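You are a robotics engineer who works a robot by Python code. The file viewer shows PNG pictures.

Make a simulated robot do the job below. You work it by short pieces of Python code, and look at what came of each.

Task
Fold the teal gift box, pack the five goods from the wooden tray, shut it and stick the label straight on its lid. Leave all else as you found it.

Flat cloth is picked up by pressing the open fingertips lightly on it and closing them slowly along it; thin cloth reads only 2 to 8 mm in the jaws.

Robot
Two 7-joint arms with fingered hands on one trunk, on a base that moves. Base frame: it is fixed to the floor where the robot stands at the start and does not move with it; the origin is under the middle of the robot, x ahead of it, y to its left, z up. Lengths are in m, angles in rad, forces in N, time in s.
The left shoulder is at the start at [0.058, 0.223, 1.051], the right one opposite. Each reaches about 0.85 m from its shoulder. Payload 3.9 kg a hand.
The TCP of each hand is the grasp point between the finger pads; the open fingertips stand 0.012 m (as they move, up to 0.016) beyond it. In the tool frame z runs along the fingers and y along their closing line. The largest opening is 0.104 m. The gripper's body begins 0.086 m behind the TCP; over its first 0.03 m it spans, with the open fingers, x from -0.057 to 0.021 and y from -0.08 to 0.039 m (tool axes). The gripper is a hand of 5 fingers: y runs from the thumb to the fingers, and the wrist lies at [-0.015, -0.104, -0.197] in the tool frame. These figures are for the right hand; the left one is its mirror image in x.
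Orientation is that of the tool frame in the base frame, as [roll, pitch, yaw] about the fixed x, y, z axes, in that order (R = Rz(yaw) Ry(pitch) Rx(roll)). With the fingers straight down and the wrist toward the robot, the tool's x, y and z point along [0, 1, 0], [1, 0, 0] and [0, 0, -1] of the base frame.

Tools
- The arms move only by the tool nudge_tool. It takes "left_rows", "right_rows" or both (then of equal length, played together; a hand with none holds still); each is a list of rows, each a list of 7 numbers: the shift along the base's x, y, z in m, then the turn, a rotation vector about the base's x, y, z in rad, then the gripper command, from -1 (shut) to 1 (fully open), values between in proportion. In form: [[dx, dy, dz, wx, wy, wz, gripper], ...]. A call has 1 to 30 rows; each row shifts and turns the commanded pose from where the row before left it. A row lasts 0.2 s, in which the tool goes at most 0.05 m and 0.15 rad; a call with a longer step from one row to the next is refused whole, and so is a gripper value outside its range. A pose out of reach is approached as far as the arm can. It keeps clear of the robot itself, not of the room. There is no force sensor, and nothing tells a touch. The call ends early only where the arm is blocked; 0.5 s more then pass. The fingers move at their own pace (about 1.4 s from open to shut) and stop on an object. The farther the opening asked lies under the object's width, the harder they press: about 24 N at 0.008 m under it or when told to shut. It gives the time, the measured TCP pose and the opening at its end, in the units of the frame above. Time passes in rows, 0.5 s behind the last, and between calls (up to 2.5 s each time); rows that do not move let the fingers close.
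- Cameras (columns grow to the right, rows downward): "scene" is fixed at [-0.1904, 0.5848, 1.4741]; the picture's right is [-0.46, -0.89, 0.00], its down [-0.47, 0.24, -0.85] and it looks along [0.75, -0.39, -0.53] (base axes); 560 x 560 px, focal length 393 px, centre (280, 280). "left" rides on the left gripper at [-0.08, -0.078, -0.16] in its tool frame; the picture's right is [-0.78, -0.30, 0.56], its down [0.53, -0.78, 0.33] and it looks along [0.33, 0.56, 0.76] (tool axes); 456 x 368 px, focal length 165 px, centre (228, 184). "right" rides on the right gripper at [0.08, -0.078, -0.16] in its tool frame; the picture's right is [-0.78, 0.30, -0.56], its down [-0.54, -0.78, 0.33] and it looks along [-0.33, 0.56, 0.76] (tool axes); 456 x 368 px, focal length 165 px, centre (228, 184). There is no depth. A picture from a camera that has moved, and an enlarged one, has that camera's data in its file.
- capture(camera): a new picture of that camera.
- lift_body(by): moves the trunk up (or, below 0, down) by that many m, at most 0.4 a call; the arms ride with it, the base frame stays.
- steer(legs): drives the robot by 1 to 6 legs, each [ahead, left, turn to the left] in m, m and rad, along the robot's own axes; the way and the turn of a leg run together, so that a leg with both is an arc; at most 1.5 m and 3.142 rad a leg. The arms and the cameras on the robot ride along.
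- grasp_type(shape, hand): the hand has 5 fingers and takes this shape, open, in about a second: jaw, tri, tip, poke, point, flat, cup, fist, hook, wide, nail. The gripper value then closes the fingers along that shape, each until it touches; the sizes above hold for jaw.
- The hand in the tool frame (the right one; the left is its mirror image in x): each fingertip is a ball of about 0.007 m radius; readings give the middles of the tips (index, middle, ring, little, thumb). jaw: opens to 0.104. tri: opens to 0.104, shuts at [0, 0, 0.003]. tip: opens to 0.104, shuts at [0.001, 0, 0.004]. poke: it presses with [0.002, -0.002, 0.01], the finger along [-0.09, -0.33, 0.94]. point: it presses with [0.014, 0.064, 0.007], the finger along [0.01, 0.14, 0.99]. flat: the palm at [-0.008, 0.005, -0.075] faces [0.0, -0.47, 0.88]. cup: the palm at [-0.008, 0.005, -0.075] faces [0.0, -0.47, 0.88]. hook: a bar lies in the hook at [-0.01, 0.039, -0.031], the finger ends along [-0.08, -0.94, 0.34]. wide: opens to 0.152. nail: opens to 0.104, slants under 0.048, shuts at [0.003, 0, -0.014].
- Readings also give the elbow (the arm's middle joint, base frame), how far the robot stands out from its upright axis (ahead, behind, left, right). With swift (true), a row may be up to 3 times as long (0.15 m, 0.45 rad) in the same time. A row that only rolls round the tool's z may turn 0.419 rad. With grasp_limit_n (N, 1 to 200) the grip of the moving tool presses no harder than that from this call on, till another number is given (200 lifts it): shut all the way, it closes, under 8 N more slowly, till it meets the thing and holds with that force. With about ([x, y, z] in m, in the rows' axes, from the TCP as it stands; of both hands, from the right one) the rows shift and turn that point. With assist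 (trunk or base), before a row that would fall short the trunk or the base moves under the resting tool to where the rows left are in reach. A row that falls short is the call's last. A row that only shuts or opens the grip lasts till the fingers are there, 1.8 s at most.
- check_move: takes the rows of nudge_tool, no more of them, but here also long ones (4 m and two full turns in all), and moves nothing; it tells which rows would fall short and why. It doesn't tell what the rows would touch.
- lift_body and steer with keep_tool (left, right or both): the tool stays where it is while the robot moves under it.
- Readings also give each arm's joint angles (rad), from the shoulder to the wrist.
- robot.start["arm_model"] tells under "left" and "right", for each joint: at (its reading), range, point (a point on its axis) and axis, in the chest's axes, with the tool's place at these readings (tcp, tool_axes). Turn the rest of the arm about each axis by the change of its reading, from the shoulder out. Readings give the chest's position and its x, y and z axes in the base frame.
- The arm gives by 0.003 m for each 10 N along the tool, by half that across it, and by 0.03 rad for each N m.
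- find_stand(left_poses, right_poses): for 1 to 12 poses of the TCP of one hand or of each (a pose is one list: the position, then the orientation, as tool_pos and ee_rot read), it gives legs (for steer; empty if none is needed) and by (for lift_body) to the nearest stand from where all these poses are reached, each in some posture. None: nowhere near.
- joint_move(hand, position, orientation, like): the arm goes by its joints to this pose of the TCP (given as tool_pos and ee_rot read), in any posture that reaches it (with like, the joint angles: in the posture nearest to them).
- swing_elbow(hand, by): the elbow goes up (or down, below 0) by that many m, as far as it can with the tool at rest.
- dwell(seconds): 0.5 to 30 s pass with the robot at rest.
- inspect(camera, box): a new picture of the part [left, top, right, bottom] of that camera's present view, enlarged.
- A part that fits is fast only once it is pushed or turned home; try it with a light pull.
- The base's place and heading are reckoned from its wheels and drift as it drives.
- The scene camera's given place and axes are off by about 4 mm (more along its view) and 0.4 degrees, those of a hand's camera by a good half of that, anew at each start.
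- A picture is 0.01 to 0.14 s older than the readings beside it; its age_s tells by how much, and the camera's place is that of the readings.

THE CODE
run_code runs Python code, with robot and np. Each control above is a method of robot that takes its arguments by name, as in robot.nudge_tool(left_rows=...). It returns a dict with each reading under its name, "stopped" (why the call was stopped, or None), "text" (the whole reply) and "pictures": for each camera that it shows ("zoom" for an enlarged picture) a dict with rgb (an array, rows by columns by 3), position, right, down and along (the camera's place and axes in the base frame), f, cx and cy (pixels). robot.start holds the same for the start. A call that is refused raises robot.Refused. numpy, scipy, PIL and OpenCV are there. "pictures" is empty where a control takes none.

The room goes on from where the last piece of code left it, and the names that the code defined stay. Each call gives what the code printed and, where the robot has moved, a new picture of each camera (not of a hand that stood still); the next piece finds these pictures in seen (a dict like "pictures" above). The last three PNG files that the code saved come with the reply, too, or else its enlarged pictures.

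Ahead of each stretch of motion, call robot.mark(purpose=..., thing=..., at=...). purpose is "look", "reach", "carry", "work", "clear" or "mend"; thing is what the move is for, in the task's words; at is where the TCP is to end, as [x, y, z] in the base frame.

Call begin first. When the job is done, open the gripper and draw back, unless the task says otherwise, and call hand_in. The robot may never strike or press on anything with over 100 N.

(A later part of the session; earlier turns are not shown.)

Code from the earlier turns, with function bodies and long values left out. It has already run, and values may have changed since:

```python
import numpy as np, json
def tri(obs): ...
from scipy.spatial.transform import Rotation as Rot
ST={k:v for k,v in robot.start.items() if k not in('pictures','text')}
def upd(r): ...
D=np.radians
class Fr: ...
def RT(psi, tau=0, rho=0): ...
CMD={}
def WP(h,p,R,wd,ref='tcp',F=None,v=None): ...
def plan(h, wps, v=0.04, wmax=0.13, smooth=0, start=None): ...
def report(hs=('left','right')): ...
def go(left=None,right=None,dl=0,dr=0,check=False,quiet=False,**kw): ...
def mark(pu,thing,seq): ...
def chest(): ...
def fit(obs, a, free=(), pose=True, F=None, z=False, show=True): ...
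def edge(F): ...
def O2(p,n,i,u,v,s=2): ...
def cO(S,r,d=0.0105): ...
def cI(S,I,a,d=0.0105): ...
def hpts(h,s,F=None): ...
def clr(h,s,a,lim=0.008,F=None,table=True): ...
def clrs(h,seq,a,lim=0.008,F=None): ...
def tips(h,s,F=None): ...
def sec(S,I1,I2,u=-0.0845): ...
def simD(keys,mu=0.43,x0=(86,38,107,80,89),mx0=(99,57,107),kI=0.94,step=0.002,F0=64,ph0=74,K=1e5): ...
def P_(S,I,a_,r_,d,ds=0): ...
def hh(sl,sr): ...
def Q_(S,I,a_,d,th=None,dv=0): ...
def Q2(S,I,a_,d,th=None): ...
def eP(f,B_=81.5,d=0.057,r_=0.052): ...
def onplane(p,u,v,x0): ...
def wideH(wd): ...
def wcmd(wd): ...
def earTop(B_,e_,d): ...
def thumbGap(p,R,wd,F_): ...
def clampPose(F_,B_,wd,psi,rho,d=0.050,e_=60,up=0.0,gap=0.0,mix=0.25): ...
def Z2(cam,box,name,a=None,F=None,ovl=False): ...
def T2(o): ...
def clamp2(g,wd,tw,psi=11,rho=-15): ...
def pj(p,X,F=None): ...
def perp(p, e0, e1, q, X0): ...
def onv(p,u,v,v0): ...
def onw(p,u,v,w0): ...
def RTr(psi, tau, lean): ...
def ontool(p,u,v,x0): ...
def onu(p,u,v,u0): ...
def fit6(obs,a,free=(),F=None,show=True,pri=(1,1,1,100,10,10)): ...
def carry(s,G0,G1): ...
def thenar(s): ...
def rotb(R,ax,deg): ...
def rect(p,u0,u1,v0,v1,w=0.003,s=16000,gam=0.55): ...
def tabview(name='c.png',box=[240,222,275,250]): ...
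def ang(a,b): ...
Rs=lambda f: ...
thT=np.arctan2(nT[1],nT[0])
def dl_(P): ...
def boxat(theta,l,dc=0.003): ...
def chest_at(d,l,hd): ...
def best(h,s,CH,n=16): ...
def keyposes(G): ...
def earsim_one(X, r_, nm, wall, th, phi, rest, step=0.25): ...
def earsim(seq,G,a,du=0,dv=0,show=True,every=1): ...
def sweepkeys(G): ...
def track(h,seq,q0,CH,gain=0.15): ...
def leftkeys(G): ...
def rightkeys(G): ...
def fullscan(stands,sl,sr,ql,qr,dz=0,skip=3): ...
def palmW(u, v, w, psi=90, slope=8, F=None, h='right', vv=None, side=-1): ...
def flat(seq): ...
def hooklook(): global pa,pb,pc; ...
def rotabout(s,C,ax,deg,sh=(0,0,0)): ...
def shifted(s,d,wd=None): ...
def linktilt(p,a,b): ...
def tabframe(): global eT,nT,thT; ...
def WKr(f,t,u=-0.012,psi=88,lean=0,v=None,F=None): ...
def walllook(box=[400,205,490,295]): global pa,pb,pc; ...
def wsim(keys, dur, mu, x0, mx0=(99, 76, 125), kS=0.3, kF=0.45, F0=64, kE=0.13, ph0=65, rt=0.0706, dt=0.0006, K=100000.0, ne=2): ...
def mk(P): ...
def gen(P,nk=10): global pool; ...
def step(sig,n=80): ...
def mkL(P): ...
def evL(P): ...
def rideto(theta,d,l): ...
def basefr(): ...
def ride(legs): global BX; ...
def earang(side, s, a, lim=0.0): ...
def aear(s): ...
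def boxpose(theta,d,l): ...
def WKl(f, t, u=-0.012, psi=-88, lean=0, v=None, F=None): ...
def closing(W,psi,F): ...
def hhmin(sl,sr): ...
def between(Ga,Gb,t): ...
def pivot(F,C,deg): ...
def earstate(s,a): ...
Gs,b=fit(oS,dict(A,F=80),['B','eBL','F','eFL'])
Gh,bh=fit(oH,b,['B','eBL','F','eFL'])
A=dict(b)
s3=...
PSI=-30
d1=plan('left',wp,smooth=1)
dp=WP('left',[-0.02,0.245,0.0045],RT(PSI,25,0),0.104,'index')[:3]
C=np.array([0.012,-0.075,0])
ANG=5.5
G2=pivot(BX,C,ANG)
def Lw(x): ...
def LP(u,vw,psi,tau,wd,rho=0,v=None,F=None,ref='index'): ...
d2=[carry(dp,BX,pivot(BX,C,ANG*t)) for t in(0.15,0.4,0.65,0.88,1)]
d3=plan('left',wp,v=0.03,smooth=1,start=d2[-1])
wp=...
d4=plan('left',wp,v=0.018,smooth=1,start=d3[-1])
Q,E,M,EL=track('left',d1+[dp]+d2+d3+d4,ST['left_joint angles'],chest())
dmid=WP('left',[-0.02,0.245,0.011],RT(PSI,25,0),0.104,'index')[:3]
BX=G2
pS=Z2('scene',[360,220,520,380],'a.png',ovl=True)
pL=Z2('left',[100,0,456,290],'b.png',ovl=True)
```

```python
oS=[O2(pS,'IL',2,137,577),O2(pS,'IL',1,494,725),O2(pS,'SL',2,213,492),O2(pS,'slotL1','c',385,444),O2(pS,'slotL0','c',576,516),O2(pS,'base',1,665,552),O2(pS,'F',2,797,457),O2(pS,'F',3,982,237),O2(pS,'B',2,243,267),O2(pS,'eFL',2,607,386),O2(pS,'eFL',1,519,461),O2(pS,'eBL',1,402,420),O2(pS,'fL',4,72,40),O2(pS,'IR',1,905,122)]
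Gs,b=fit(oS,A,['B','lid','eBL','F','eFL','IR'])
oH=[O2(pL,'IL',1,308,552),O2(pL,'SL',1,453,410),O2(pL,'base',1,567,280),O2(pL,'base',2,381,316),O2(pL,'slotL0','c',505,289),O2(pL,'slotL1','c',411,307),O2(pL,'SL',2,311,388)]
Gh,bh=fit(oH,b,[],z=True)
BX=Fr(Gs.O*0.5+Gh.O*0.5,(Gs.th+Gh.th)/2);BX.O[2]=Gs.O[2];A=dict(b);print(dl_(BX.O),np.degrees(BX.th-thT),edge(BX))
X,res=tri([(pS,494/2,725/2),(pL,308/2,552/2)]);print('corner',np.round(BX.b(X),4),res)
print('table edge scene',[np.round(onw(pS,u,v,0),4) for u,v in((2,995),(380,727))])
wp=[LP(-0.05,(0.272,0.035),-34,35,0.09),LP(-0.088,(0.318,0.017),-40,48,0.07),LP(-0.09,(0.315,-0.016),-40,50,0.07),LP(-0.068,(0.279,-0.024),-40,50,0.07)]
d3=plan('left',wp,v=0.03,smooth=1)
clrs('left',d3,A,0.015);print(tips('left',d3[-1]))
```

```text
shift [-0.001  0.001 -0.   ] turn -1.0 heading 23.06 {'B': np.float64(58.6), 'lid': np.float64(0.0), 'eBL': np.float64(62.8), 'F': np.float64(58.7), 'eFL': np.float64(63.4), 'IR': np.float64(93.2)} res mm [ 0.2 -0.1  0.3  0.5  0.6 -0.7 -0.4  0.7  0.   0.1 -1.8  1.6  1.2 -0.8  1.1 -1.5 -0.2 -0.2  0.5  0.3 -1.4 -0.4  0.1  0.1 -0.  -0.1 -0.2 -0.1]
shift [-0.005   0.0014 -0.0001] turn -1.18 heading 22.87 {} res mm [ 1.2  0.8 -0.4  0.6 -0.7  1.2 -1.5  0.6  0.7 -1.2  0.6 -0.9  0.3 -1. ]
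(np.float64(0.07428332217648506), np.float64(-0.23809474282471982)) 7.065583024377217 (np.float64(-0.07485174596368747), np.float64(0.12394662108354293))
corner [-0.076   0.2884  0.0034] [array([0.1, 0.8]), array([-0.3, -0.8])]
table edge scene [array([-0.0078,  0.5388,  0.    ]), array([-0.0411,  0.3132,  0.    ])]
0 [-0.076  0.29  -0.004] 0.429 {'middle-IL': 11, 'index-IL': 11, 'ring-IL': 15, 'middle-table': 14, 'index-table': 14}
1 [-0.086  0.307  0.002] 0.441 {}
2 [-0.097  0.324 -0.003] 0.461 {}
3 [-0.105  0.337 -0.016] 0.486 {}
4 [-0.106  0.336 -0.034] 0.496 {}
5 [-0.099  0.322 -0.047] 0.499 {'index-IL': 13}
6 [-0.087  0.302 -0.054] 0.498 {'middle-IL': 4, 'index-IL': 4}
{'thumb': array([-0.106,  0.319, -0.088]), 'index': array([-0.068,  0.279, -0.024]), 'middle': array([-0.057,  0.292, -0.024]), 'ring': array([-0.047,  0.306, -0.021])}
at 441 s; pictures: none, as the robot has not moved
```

```python
wp=[LP(-0.05,(0.272,0.035),-30,35,0.09),LP(-0.096,(0.306,0.017),-28,48,0.07),LP(-0.10,(0.302,-0.016),-28,50,0.07),LP(-0.069,(0.274,-0.024),-28,50,0.07)]
d3=plan('left',wp,v=0.03,smooth=1)
clrs('left',d3,A,0.015);print(tips('left',d3[-1]))
wp=[LP(-0.068,Lw(cI(0,0,0.06)),-29,50,0.07),LP(-0.064,Lw(cI(12,12,0.055)),-35,50,0.07),LP(-0.055,Lw(cI(26,24,0.042)),-46,50,0.065),LP(-0.045,Lw(cI(45,26,0.012)),-58,48,0.06),LP(-0.04,Lw(cO(68,0.064)),-66,45,0.05),LP(-0.035,Lw(cO(89,0.058)),-70,42,0.05)]
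d4=plan('left',wp,v=0.016,smooth=1,start=d3[-1])
def wallside(X,r_,S,I):
    # signed gap (outer side positive) of hand points to left outer and inner wall
    out=[];S_=D(S);T_=D(S+I);o=np.array([0.129,0.003]);h2=o+0.0775*np.array([np.cos(S_),np.sin(S_)])+0.006*np.array([np.cos((S_+T_)/2),np.sin((S_+T_)/2)])
    for p,t,L,hw in((o,S_,0.0805,0.0845),(h2,T_,0.0755,0.0785)):
        q=X[:,1:]-p;a=q@[np.cos(t),np.sin(t)];g=q@[np.sin(t),-np.cos(t)]-0.003
        ex=np.hypot(np.maximum(np.maximum(-a-0.003,a-L),0),np.maximum(np.abs(X[:,0])-hw,0))
        out.append(np.where(ex<r_,g-np.sqrt(np.maximum(r_**2-ex**2,0)),1)+(g<-0.03)*2)
    return np.array(out)
def raisesim(seq,S0=0,I0=0,Sr=0,Ir=0):
    for s in seq:
        X,r_,nm=hpts('left',s);best=None
        for S in np.arange(max(S0-6,0),min(S0+22,100),1.):
            for I in np.arange(max(I0-16,0),I0+22,1.):
                g=wallside(X,r_,S,I)
                if g.min()>-0.0002:
                    e=0.3*(S-Sr)**2+0.15*(I-Ir)**2
                    if best is None or e<best[0]: best=(e,S,I,g)
                    if I>=Ir: break
        e,S0,I0,g=best;k,j=np.unravel_index(g.argmin(),g.shape)
        print(tips('left',s)['index'],S0,I0,'OI'[k],nm[j],np.round(X[j],3),{k_:v for k_,v in clr('left',s,dict(A,SL=S0,IL=I0),0.008).items() if k_[-2:] not in('SL','IL')})
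raisesim(d4)
```

```text
0 [-0.08   0.292 -0.003] 0.42 {'middle-IL': 12, 'index-IL': 12, 'middle-table': 15}
1 [-0.097  0.307 -0.001] 0.42 {}
2 [-0.112  0.318 -0.012] 0.426 {'index-IL': 12}
3 [-0.118  0.32  -0.03 ] 0.436 {'index-IL': 13}
4 [-0.11   0.31  -0.045] 0.445 {'middle-IL': 13, 'index-IL': 11}
5 [-0.092  0.293 -0.054] 0.451 {'middle-IL': -1, 'index-IL': 6, 'ring-IL': 13}
{'thumb': array([-0.115,  0.305, -0.088]), 'index': array([-0.069,  0.274, -0.024]), 'middle': array([-0.06 ,  0.289, -0.024]), 'ring': array([-0.055,  0.305, -0.021])}
[-0.068  0.272 -0.008] 5.0 4.0 I middle [-0.075  0.295  0.017] {}
[-0.067  0.27   0.007] 8.0 9.0 I middle [-0.072  0.293  0.032] {}
[-0.065  0.266  0.023] 10.0 15.0 I middle [-0.066  0.288  0.043] {}
[-0.063  0.261  0.037] 16.0 15.0 I index [-0.084  0.274  0.054] {}
[-0.06   0.253  0.049] 20.0 19.0 I index [-0.08   0.267  0.067] {}
[-0.056  0.242  0.059] 24.0 23.0 I index [-0.079  0.261  0.081] {}
[-0.053  0.23   0.066] 29.0 24.0 I index [-0.053  0.23   0.066] {}
[-0.049  0.216  0.069] 38.0 18.0 I index [-0.049  0.216  0.069] {}
[-0.046  0.201  0.069] 46.0 16.0 I index [-0.046  0.201  0.069] {}
[-0.043  0.186  0.066] 54.0 14.0 I index [-0.043  0.186  0.066] {}
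[-0.041  0.171  0.062] 62.0 0.0 O index [-0.041  0.171  0.062] {'index-eFL': 1}
[-0.038  0.156  0.06 ] 74.0 0.0 O index [-0.038  0.156  0.06 ] {'middle-eFL': 3, 'index-eFL': -8}
[-0.035  0.141  0.061] 89.0 0.0 O index [-0.035  0.141  0.061] {'index-eFL': -1}
at 441 s; pictures: none, as the robot has not moved
```

```python
wp=[LP(-0.05,(0.272,0.035),-30,35,0.09),LP(-0.097,(0.306,0.017),-28,48,0.07),LP(-0.102,(0.303,-0.018),-28,50,0.07),LP(-0.07,(0.274,-0.026),-28,50,0.07,v=0.02)]
d3=plan('left',wp,v=0.028,smooth=1)
mark('reach','teal gift box: under the left side panel',d3)
go(left=d3)
pS=Z2('scene',[380,260,480,360],'a.png',ovl=True)
pL=Z2('left',[150,90,330,240],'b.png',ovl=True)
```

```text
left tcp [-0.0925  0.2936 -0.0568] err mm [ 0.6  0.5 -1.3] rot deg [-0.3  0.2  0.3] w 0.0727 elbow [-0.578  0.409  0.035] q [0.185, 0.864, -0.243, 1.66, 2.513, -0.431, -1.698]
    idx [-0.0688  0.2747 -0.0268] mid [-0.0611  0.2895 -0.0267] thumb [-0.1144  0.3049 -0.0928]
right tcp [ 0.0113 -0.0476  0.0128] err mm [-1.1  0.3  7.3] rot deg [-0.7  0.  -0. ] w 0.0601 elbow [-0.185 -0.356  0.149] q [1.353, 0.456, -1.007, 1.244, 1.597, -1.36, -0.843]
    idx [ 0.0019 -0.011   0.009 ] mid [ 0.0196 -0.0102  0.0095] thumb [ 0.0159 -0.0848  0.0093]
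t 443.0 chest [0.0688, -0.7037, 1.058]
at 443 s; pictures: scene, left, a.png, b.png
```

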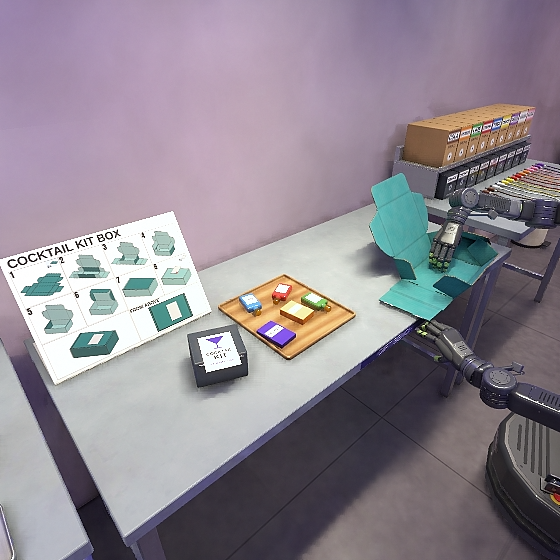

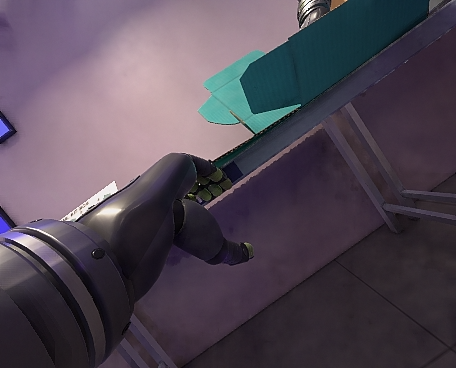

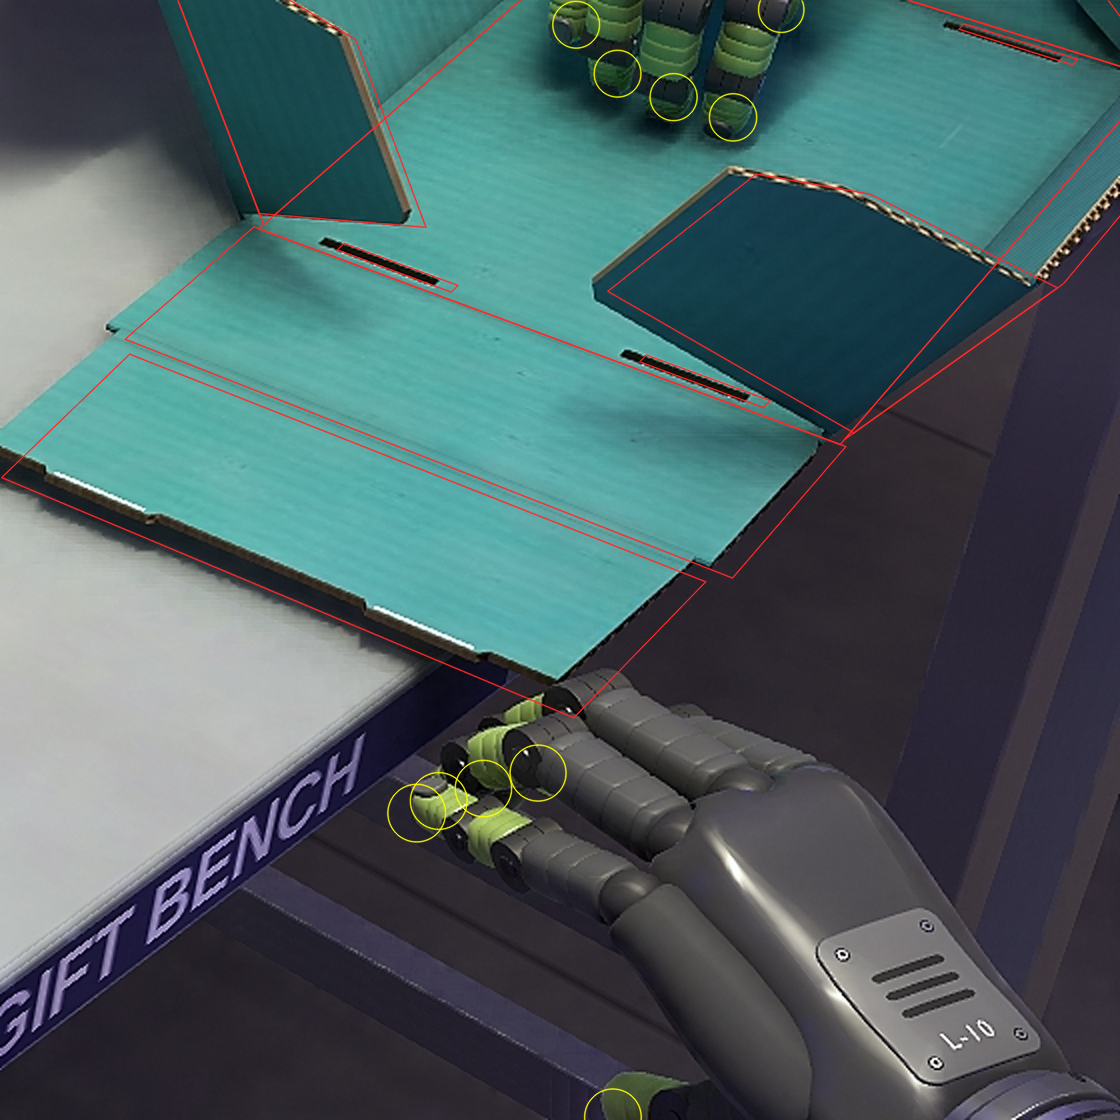

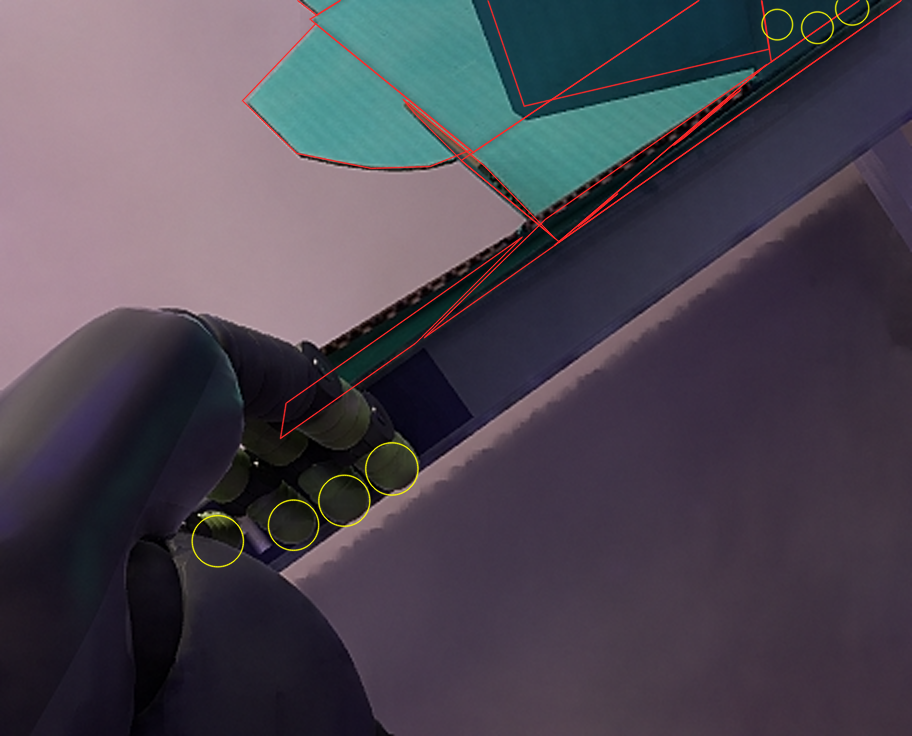

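```python
BX=Fr(BX.w([0.002,0,0]),BX.th)
wp=[LP(-0.068,Lw(cI(0,0,0.057)),-29,50,0.07),LP(-0.061,Lw(cI(12,12,0.052)),-36,50,0.07),LP(-0.052,Lw(cI(26,24,0.04)),-47,50,0.065),LP(-0.045,Lw(cI(45,26,0.012)),-58,48,0.06),LP(-0.04,Lw(cO(68,0.064)),-66,45,0.05),LP(-0.035,Lw(cO(88,0.058)),-70,42,0.05)]
d4=plan('left',wp,v=0.016,smooth=1)
mark('work','teal gift box: fold the left side wall up',d4)
go(left=d4[:9])
A.update(SL=46,IL=16)
pS=Z2('scene',[380,220,520,360],'a.png',ovl=True)
pR=Z2('right',[170,30,370,200],'c.png',ovl=True)
```

```text
left tcp [-0.0518  0.2289  0.0408] err mm [ 3.   1.6 -3.5] rot deg [-0.1  0.5  0.3] w 0.0608 elbow [-0.46   0.42   0.075] q [0.782, 0.838, -0.534, 1.424, 2.347, -0.963, -1.368]
    idx [-0.0417  0.2034  0.0638] mid [-0.027   0.2101  0.0659] thumb [-0.0643  0.2487  0.0112]
right tcp [ 0.0128 -0.0473  0.0129] err mm [2.4 0.6 7.4] rot deg [-0.5 -0.3  0.4] w 0.0599 elbow [-0.185 -0.354  0.15 ] q [1.353, 0.456, -1.004, 1.243, 1.599, -1.36, -0.855]
    idx [ 0.0032 -0.0107  0.0091] mid [ 0.0209 -0.0097  0.0098] thumb [ 0.0182 -0.0858  0.0104]
t 445.5 chest [0.0695, -0.7024, 1.0591]
at 445 s; pictures: scene, left, a.png, c.png
```

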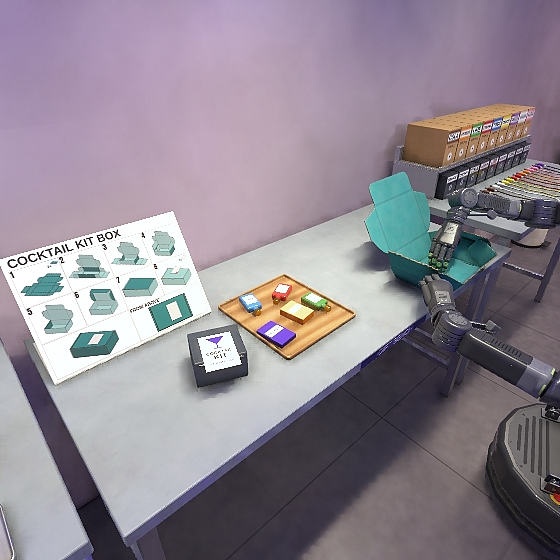

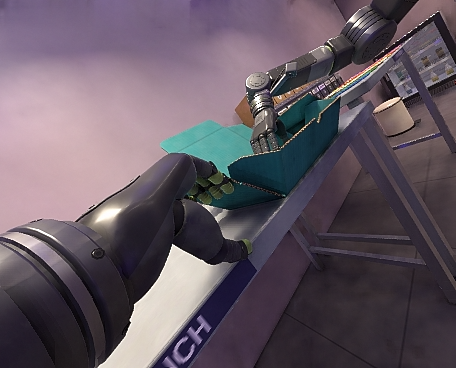

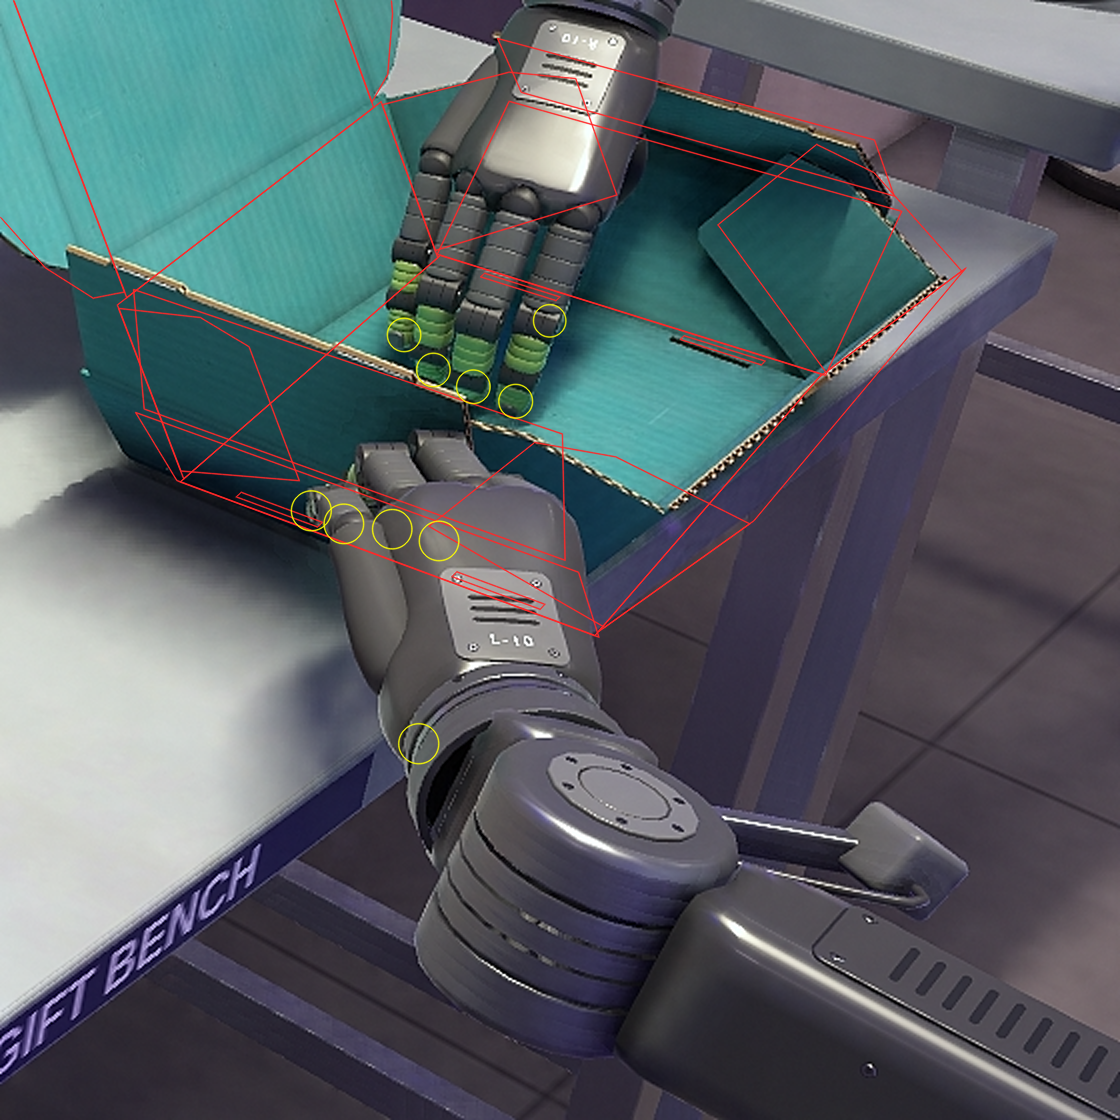

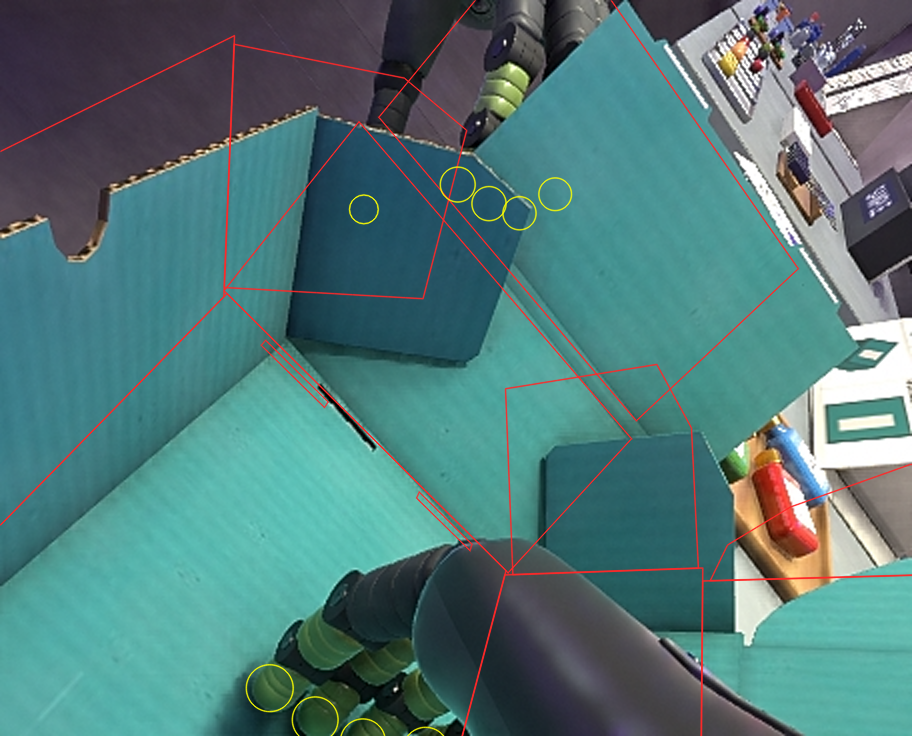

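```python
oS=[O2(pS,'slotR0','c',711,352),O2(pS,'F',2,666,510),O2(pS,'F',3,945,279),O2(pS,'IL',2,68,249),O2(pS,'IL',1,466,401),O2(pS,'SL',2,83,372),O2(pS,'base',0,812,378),O2(pS,'IR',1,860,147)]
oH=[O2(pR,'slotL0','c',346,417),O2(pR,'base',1,286,340),O2(pR,'F',2,318,113),O2(pR,'eFL',2,529,204),O2(pR,'eFL',1,472,364),O2(pR,'B',2,735,631),O2(pR,'eBL',2,697,433),O2(pR,'IL',2,856,349),O2(pR,'IL',1,626,2)]
G,b=fit(oS+oH,A,['B','eBL','F','eFL','SL','IL','IR']);BX=G;A=dict(b);print(dl_(BX.O),np.degrees(BX.th-thT));report()
wp=[LP(-0.045,Lw(cO(55,0.072)),-62,47,0.055),LP(-0.04,Lw(cO(70,0.062)),-68,45,0.05),LP(-0.038,Lw(cO(88,0.058)),-72,42,0.05)]
d5=plan('left',wp,v=0.014,smooth=1)
raisesim(d5,S0=44,I0=20,Ir=15)
```

```text
shift [ 0.0142 -0.0017 -0.    ] turn -5.51 heading 17.46 {'B': np.float64(59.0), 'eBL': np.float64(76.0), 'F': np.float64(59.3), 'eFL': np.float64(67.5), 'SL': np.float64(47.4), 'IL': np.float64(15.8), 'IR': np.float64(94.5)} res mm [ 1.  -0.7 -0.2 -2.4  1.6 -2.1 -1.6 -2.6 -3.2 -2.1 -2.6 -0.5 -0.6  0.1 -0.3 -0.2 -1.   0.3 -1.1 -0.8 -1.9 -3.3  0.1  0.9  0.9 -0.9  1.7  0.   0.1
  0.  -1.  -1.7 -2.2 -1.8]
(np.float64(0.09056958508314837), np.float64(-0.23776595770179584)) 1.5600239080813443
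left tcp [-0.0878  0.2232  0.0408] err mm [ 2.8  1.8 -3.5] rot deg [-0.2  0.5  0.3] w 0.0608 elbow [-0.513  0.374  0.075] q [0.782, 0.838, -0.534, 1.424, 2.347, -0.963, -1.368]
    idx [-0.0753  0.1987  0.0638] mid [-0.0614  0.2069  0.0659] thumb [-0.1022  0.2417  0.0112]
right tcp [ 0.003  -0.0455  0.0129] err mm [2.3 0.9 7.4] rot deg [-0.4 -0.4  0.4] w 0.0599 elbow [-0.165 -0.37   0.15 ] q [1.353, 0.456, -1.004, 1.243, 1.599, -1.36, -0.855]
    idx [-0.0101 -0.01    0.0091] mid [ 0.0074 -0.0074  0.0098] thumb [ 0.012  -0.0834  0.0104]
t 445.5 chest [0.0695, -0.7024, 1.0591]
[-0.068  0.191  0.065] 51.0 15.0 I index [-0.068  0.191  0.065] {}
[-0.057  0.185  0.061] 53.0 15.0 O index [-0.057  0.185  0.061] {'thumb-table': 2}
[-0.048  0.178  0.058] 56.0 15.0 O index [-0.048  0.178  0.058] {'thumb-table': 1}
[-0.043  0.168  0.057] 63.0 15.0 O index [-0.043  0.168  0.057] {'index-eFL': 5, 'thumb-table': 3}
[-0.04   0.155  0.058] 74.0 15.0 O index [-0.04   0.155  0.058] {'middle-eFL': 0, 'index-eFL': -8, 'thumb-table': 7}
[-0.038  0.142  0.061] 88.0 15.0 O index [-0.038  0.142  0.061] {'middle-eFL': 7, 'index-eFL': -8}
at 445 s; pictures: none, as the robot has not moved
```

```python
wp=[LP(-0.068,Lw(cO(55,0.074)),-62,44,0.045),LP(-0.062,Lw(cO(70,0.064)),-70,42,0.04),LP(-0.056,Lw(cO(88,0.06)),-76,40,0.04)]
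d5=plan('left',wp,v=0.016,smooth=1)
raisesim(d5,S0=44,I0=20,Ir=15)
r=go(left=d5,check=True)
if 'every row' in r['text']:
    mark('work','teal gift box: fold the left side wall up',d5);go(left=d5)
    A.update(SL=88,IL=15,eFL=88,eBL=88)
    pS=Z2('scene',[370,210,520,360],'a.png',ovl=True)
    pR=Z2('right',[170,10,390,200],'c.png',ovl=True)
```

```text
[-0.073  0.187  0.063] 53.0 15.0 I index [-0.073  0.187  0.063] {}
[-0.068  0.178  0.059] 57.0 15.0 O index [-0.07   0.181  0.064] {}
[-0.064  0.166  0.059] 65.0 15.0 O index [-0.064  0.166  0.059] {}
[-0.06   0.154  0.061] 76.0 15.0 O index [-0.06   0.154  0.061] {'middle-eFL': -4, 'index-eFL': -3, 'ring-eFL': 2}
[-0.056  0.142  0.063] 88.0 15.0 O index [-0.056  0.142  0.063] {'middle-eFL': 0, 'index-eFL': -9, 'ring-eFL': 5}
5 rows: every row is in reach
left fingertips at the last pose, as now bent (base frame): [[0.485, -0.308, 0.868], [0.501, -0.301, 0.87], [0.514, -0.29, 0.873], [0.522, -0.276, 0.883], [0.46, -0.257, 0.822]]
left tcp [-0.0523  0.165   0.0474] err mm [ 3.3  0.1 -0.8] rot deg [-0.1  0.3  0.4] w 0.0387 elbow [-0.389  0.332  0.112] q [1.178, 0.564, -0.761, 0.993, 2.239, -1.419, -1.421]
    idx [-0.0529  0.1419  0.0607] mid [-0.0363  0.1461  0.0613] thumb [-0.0569  0.1841  0.0275]
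right tcp [ 0.0033 -0.0458  0.0132] err mm [2.7 0.5 7.7] rot deg [-0.5 -0.4  0.4] w 0.0602 elbow [-0.165 -0.37   0.15 ] q [1.354, 0.457, -1.004, 1.248, 1.597, -1.361, -0.852]
    idx [-0.0098 -0.0103  0.0094] mid [ 0.0077 -0.0077  0.01  ] thumb [ 0.0092 -0.083   0.0096]
t 447.0 chest [0.0723, -0.7032, 1.0588]
at 447 s; pictures: scene, left, a.png, c.png
```

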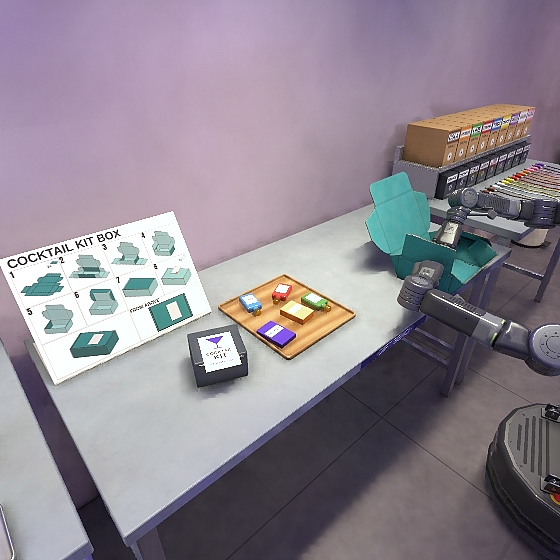

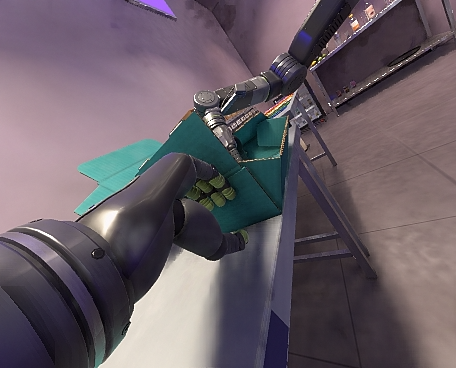

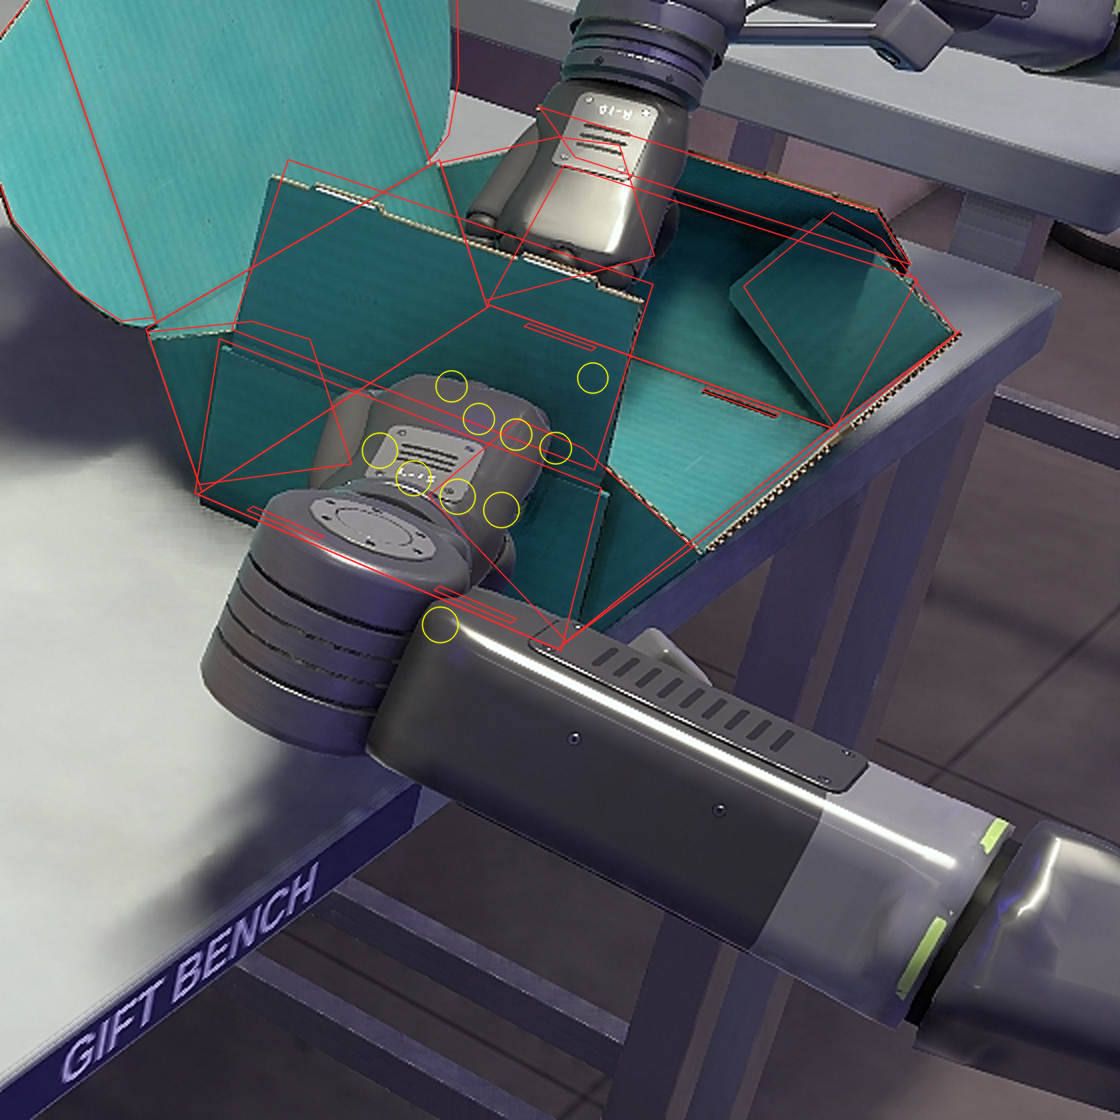

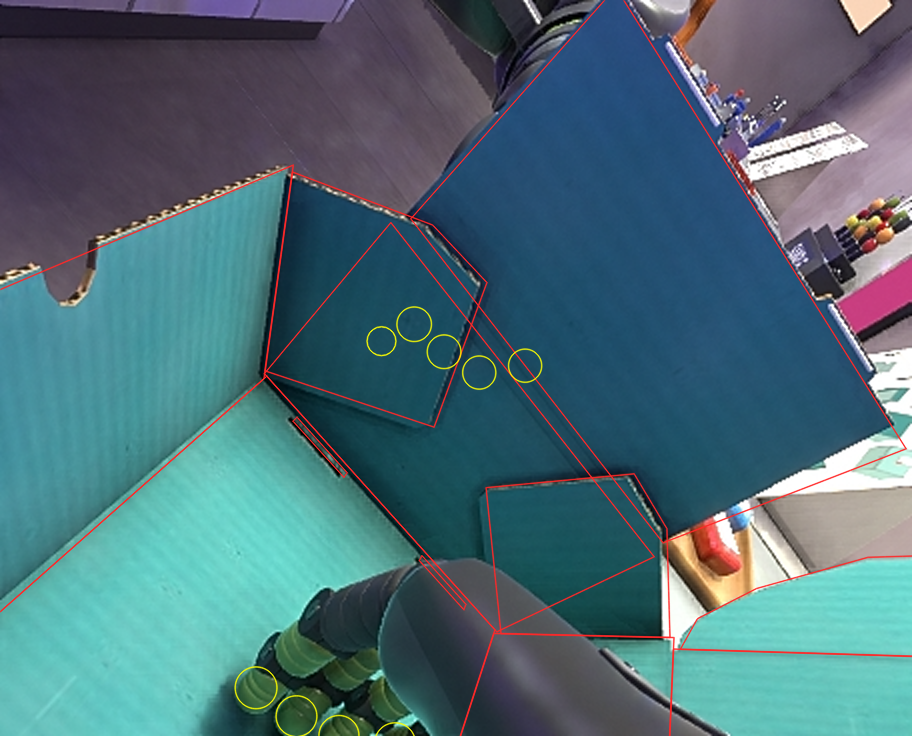

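```python
A.update(SL=45,IL=10,eFL=68,eBL=72)
wp=[LP(-0.058,(0.175,0.058),-74,40,0.04,v=0.018),LP(-0.066,(0.21,0.056),-68,38,0.04,v=0.025),LP(-0.125,(0.232,0.085),-45,26,0.06),LP(-0.085,(0.195,0.16),-18,10,0.09),WP('left',[0,0.143,0.14],RT(0,0,0),0.104)]
u1=plan('left',wp,v=0.042,smooth=1)
clrs('left',u1,A,0.012);print([hhmin(s,CMD['right'])[0] for s in u1[-4:]])
r=go(left=u1,check=True)
```

```text
0 [-0.057  0.182  0.046] 0.575 {'middle-eFL': -1, 'index-eFL': 1, 'ring-eFL': 7, 'middle-SL': 10, 'ring-SL': 8, 'little-SL': 9, 'index-IL': -1, 'palm1-IL': -12, 'palm2-IL': -8, 'ring-IL': -4, 'little-IL': -10, 'middle-IL': 2, 'palm3-IL': 3}
1 [-0.06   0.201  0.044] 0.578 {'middle-SL': -6, 'index-SL': -3, 'ring-SL': -2, 'index-IL': -9, 'palm1-IL': 5, 'palm2-IL': 10, 'ring-IL': -10, 'little-IL': -8, 'middle-IL': -9}
2 [-0.068  0.221  0.044] 0.567 {'middle-SL': 10, 'index-SL': 4, 'middle-IL': -9, 'index-IL': -6, 'ring-IL': -6, 'little-IL': 10}
3 [-0.083  0.236  0.048] 0.543 {'middle-IL': -4, 'index-IL': 5, 'ring-IL': 4}
4 [-0.102  0.245  0.055] 0.508 {'middle-IL': 0, 'ring-IL': 8}
5 [-0.124  0.253  0.064] 0.472 {}
6 [-0.139  0.256  0.075] 0.438 {}
7 [-0.142  0.25   0.091] 0.414 {}
8 [-0.139  0.24   0.11 ] 0.396 {'middle-IL': 11, 'ring-IL': 5}
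9 [-0.136  0.23   0.13 ] 0.383 {'ring-IL': 10}
10 [-0.127  0.218  0.145] 0.38 {}
11 [-0.105  0.202  0.15 ] 0.394 {}
12 [-0.071  0.183  0.148] 0.421 {}
13 [-0.036  0.163  0.144] 0.455 {}
14 [-0.     0.143  0.14 ] 0.493 {}
[np.float64(0.199), np.float64(0.177), np.float64(0.157), np.float64(0.145)]
15 rows: every row is in reach
left fingertips at the last pose, as now bent (base frame): [[0.562, -0.281, 0.936], [0.556, -0.265, 0.936], [0.551, -0.249, 0.94], [0.55, -0.235, 0.953], [0.508, -0.292, 0.937]]
at 447 s; pictures: scene
```

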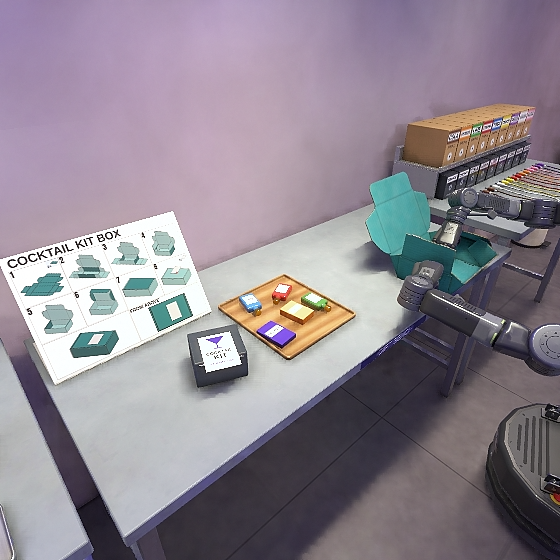

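```python
wp=[LP(-0.058,(0.175,0.058),-74,39,0.04,v=0.02),LP(-0.064,(0.228,0.055),-68,35,0.04,v=0.028),LP(-0.135,(0.243,0.085),-45,24,0.06),LP(-0.10,(0.19,0.165),-18,10,0.09),WP('left',[0,0.143,0.135],RT(0,0,0),0.104)]
u1=plan('left',wp,v=0.044,smooth=1);u1.append(u1[-1])
clrs('left',u1[2:12],A,0.008)
mark('reach','teal gift box: tops of the two left ears',u1)
go(left=u1,quiet=True)
r=upd(robot.grasp_type(shape='wide',hand='left'))
WMAX={'left':0.152,'right':0.104}
def torows(h,seq,n,delay=0):
    cur=CMD[h];seq=[tuple(cur)]*delay+list(seq);seq=seq+[seq[-1]]*(n-len(seq));rows=[];p,R=cur[0],cur[1]
    for q,S,wd in seq:
        rows.append([*map(float,q-p),*map(float,Rot.from_matrix(S@R.T).as_rotvec()),float(np.clip(2*wd/WMAX[h]-1,-1,1))]);p,R=q,S
    return rows,seq
CMD['left'][2]=0.152
report();print(ST['left_fingertips'])
pS=Z2('scene',[370,210,520,360],'a.png',ovl=True)
pL=Z2('left',[130,110,330,310],'b.png',ovl=True)
pR=Z2('right',[170,10,390,200],'c.png',ovl=True)
```

```text
0 [-0.066  0.232  0.044] 0.574 {'middle-IL': -6, 'index-IL': 1, 'ring-IL': 1}
1 [-0.079  0.25   0.047] 0.557 {'middle-IL': 6}
2 [-0.101  0.26   0.054] 0.521 {}
3 [-0.127  0.265  0.063] 0.48 {}
4 [-0.146  0.267  0.075] 0.442 {}
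5 [-0.153  0.258  0.092] 0.413 {}
6 [-0.152  0.244  0.113] 0.39 {}
7 [-0.149  0.23   0.134] 0.373 {}
8 [-0.14   0.214  0.149] 0.368 {}
9 [-0.115  0.197  0.153] 0.383 {}
left tcp [0.0003 0.148  0.1324] err mm [ 0.3  5.  -2.6] rot deg [ 0.1 -0.   0.3] w 0.1502 elbow [-0.338  0.32   0.223] q [1.618, 0.492, -1.124, 1.482, 1.03, -1.428, 0.627]
    idx [0.082  0.1423 0.1452] mid [0.0825 0.1599 0.1456] thumb [-0.0831  0.1486  0.1463]
right tcp [ 0.0009 -0.0471  0.0142] err mm [ 0.3 -0.7  8.7] rot deg [-0.6 -0.2  0.1] w 0.0612 elbow [-0.165 -0.37   0.15 ] q [1.356, 0.457, -1.005, 1.251, 1.597, -1.363, -0.84]
    idx [-0.012  -0.0115  0.0104] mid [ 0.0055 -0.009   0.011 ] thumb [ 0.0078 -0.0847  0.0109]
t 451.7 chest [0.0709, -0.7035, 1.0572]
[[-0.006, 0.0817, -0.0128], [0.0116, 0.0823, -0.0131], [0.0274, 0.0812, -0.0153], [0.0451, 0.0748, -0.0347], [0.001, -0.0834, -0.0139]]
at 452 s; pictures: scene, left, a.png, b.png, c.png
```

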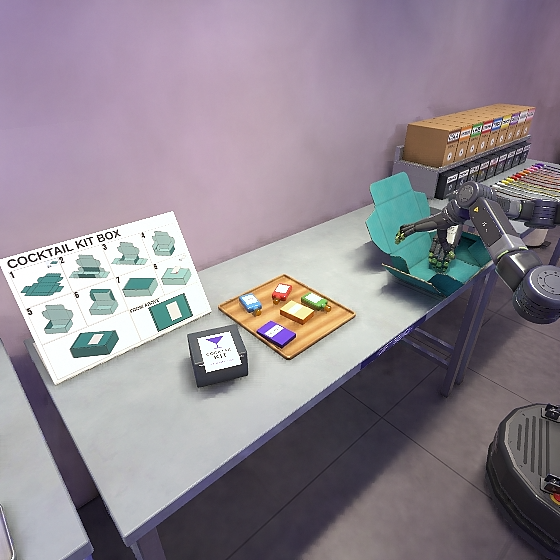

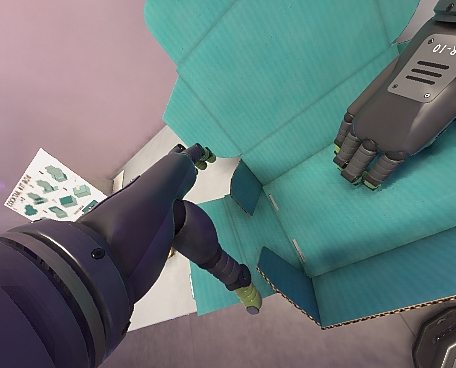

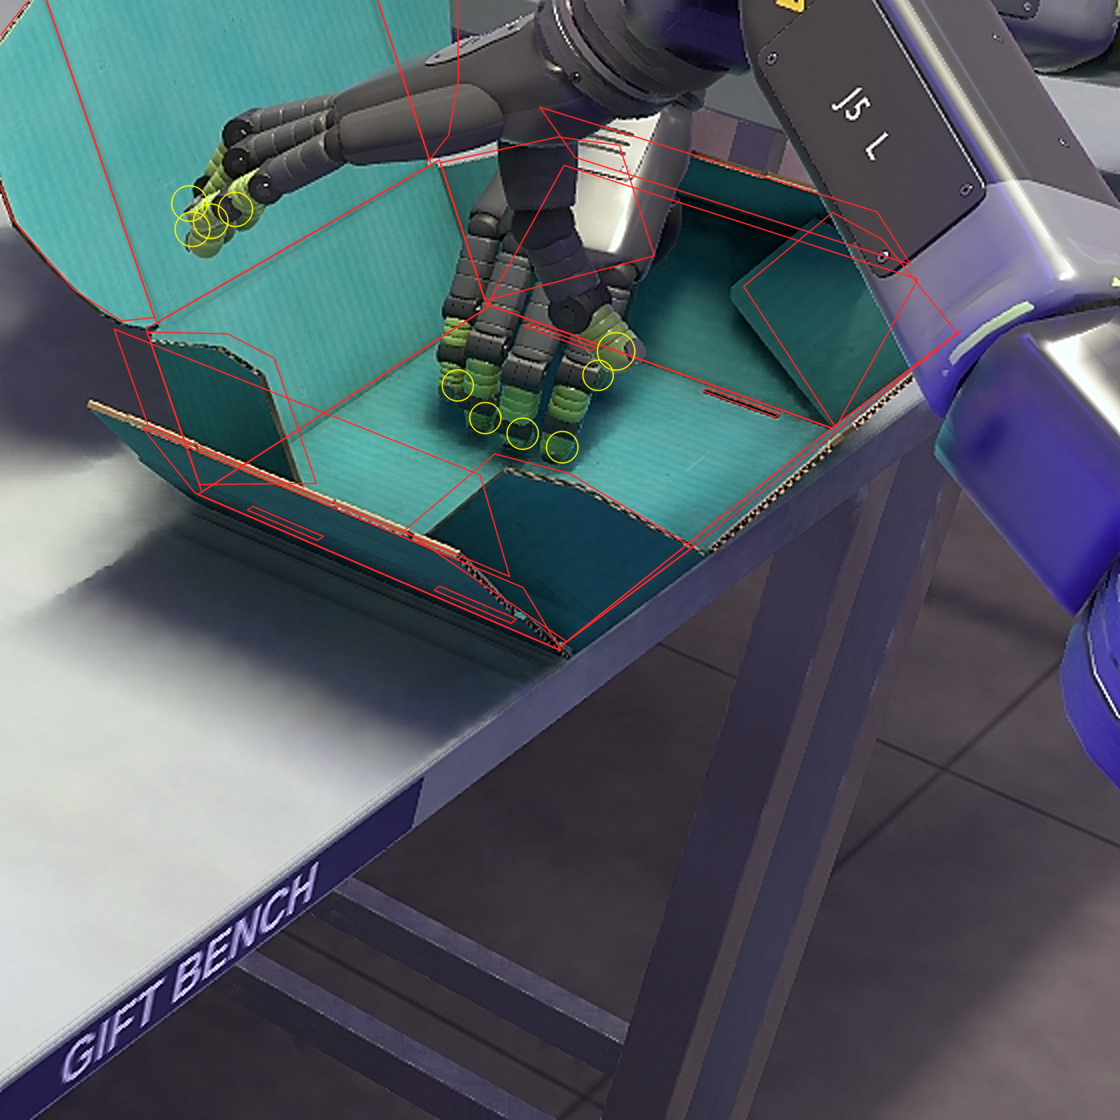

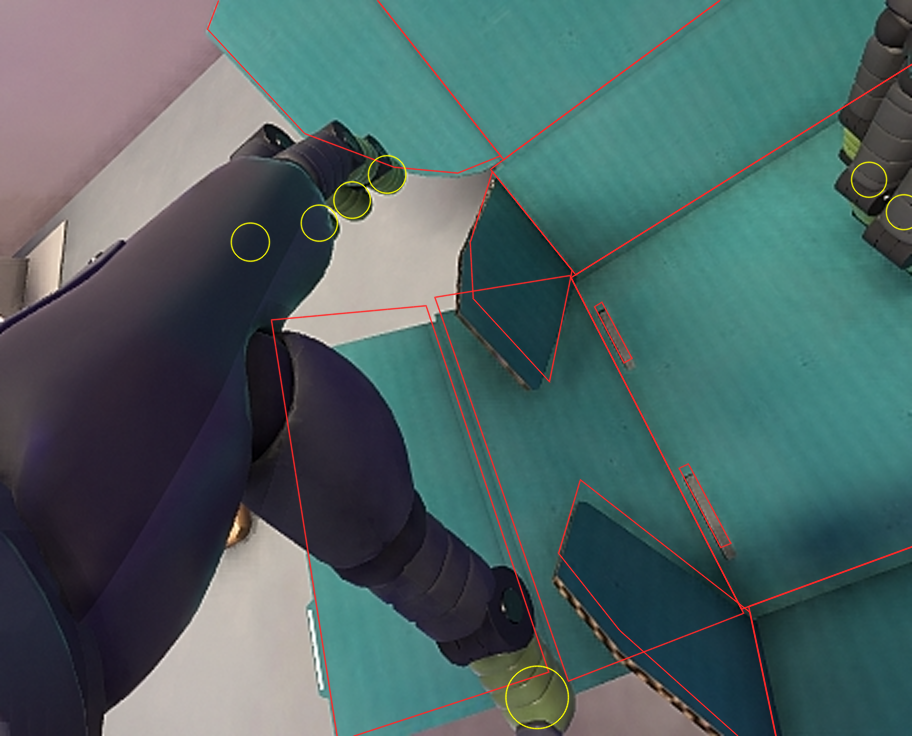

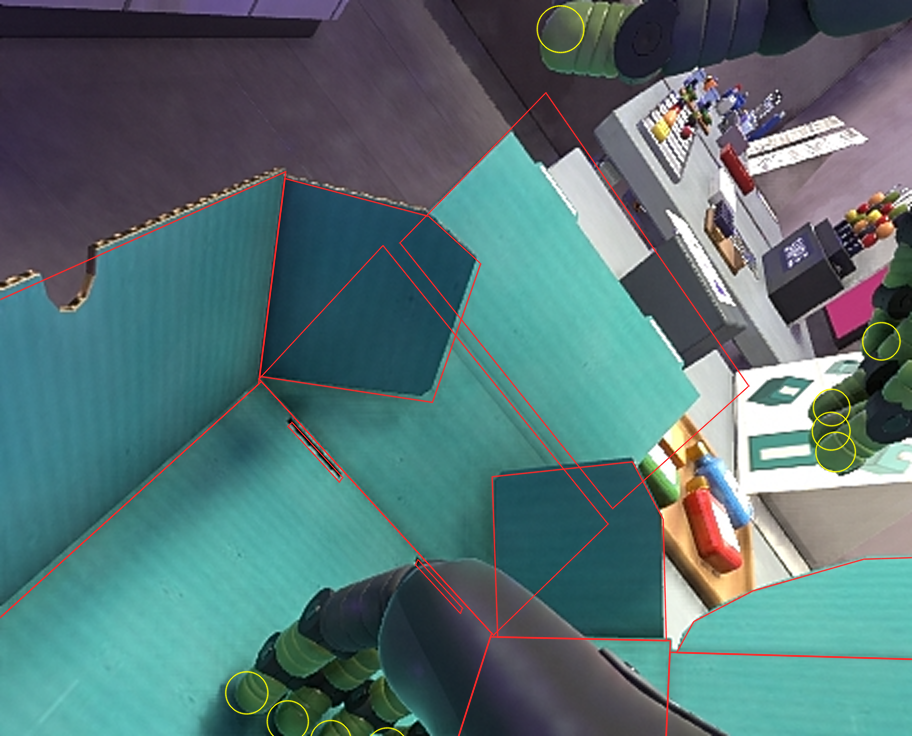

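```python
oL=[O2(pL,'base',2,576,276),O2(pL,'B',2,495,172),O2(pL,'base',1,750,612),O2(pL,'slotL1','c',614,336),O2(pL,'slotL0','c',707,513),O2(pL,'eBL',2,458,312),O2(pL,'eBL',3,462,256),O2(pL,'eBL',1,539,389),O2(pL,'eFL',1,584,502),O2(pL,'eFL',2,556,580),O2(pL,'eFL',3,615,651),O2(pL,'SL',2,437,315)]
oS=[O2(pS,'eBL',2,266,373),O2(pS,'eBL',3,223,343),O2(pS,'eFL',2,505,467),O2(pS,'eFL',3,567,474),O2(pS,'F',2,702,550),O2(pS,'IL',2,92,401),O2(pS,'IL',1,460,551),O2(pS,'B',2,151,335),O2(pS,'slotR0','c',741,403)]
GL,bL=fit(oL,A,['B','F','eBL','eFL','SL'],z=True)
GS,bS=fit(oS,bL,['B','F','eBL','eFL','SL','IL'])
pL2=Z2('left',[200,140,330,340],'b.png',a=bL,F=GL,ovl=True)
```

```text
shift [-0.0028 -0.0015 -0.0001] turn 0.07 heading 17.53 {'B': np.float64(59.9), 'F': np.float64(58.9), 'eBL': np.float64(64.0), 'eFL': np.float64(62.7), 'SL': np.float64(34.7)} res mm [-0.5  2.2 -0.3  0.1 -0.3  1.3  1.6 -0.7  1.5 -1.6  1.1  0.1  0.5 -1.1 -1.3  1.2 -3.1 -1.5 -0.5 -0.6  1.4  0.5 -0.1  0. ]
shift [-0.0025  0.0024 -0.    ] turn 0.66 heading 18.12 {'B': np.float64(59.6), 'F': np.float64(59.9), 'eBL': np.float64(66.4), 'eFL': np.float64(66.4), 'SL': np.float64(21.8), 'IL': np.float64(37.2)} res mm [-0.  -0.4  0.2  0.8 -2.4 -1.7  2.3  2.1  0.4 -1.   0.2 -0.1 -0.3  0.1 -0.4 -0.4 -0.1  0.4]
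at 452 s; pictures: b.png
```

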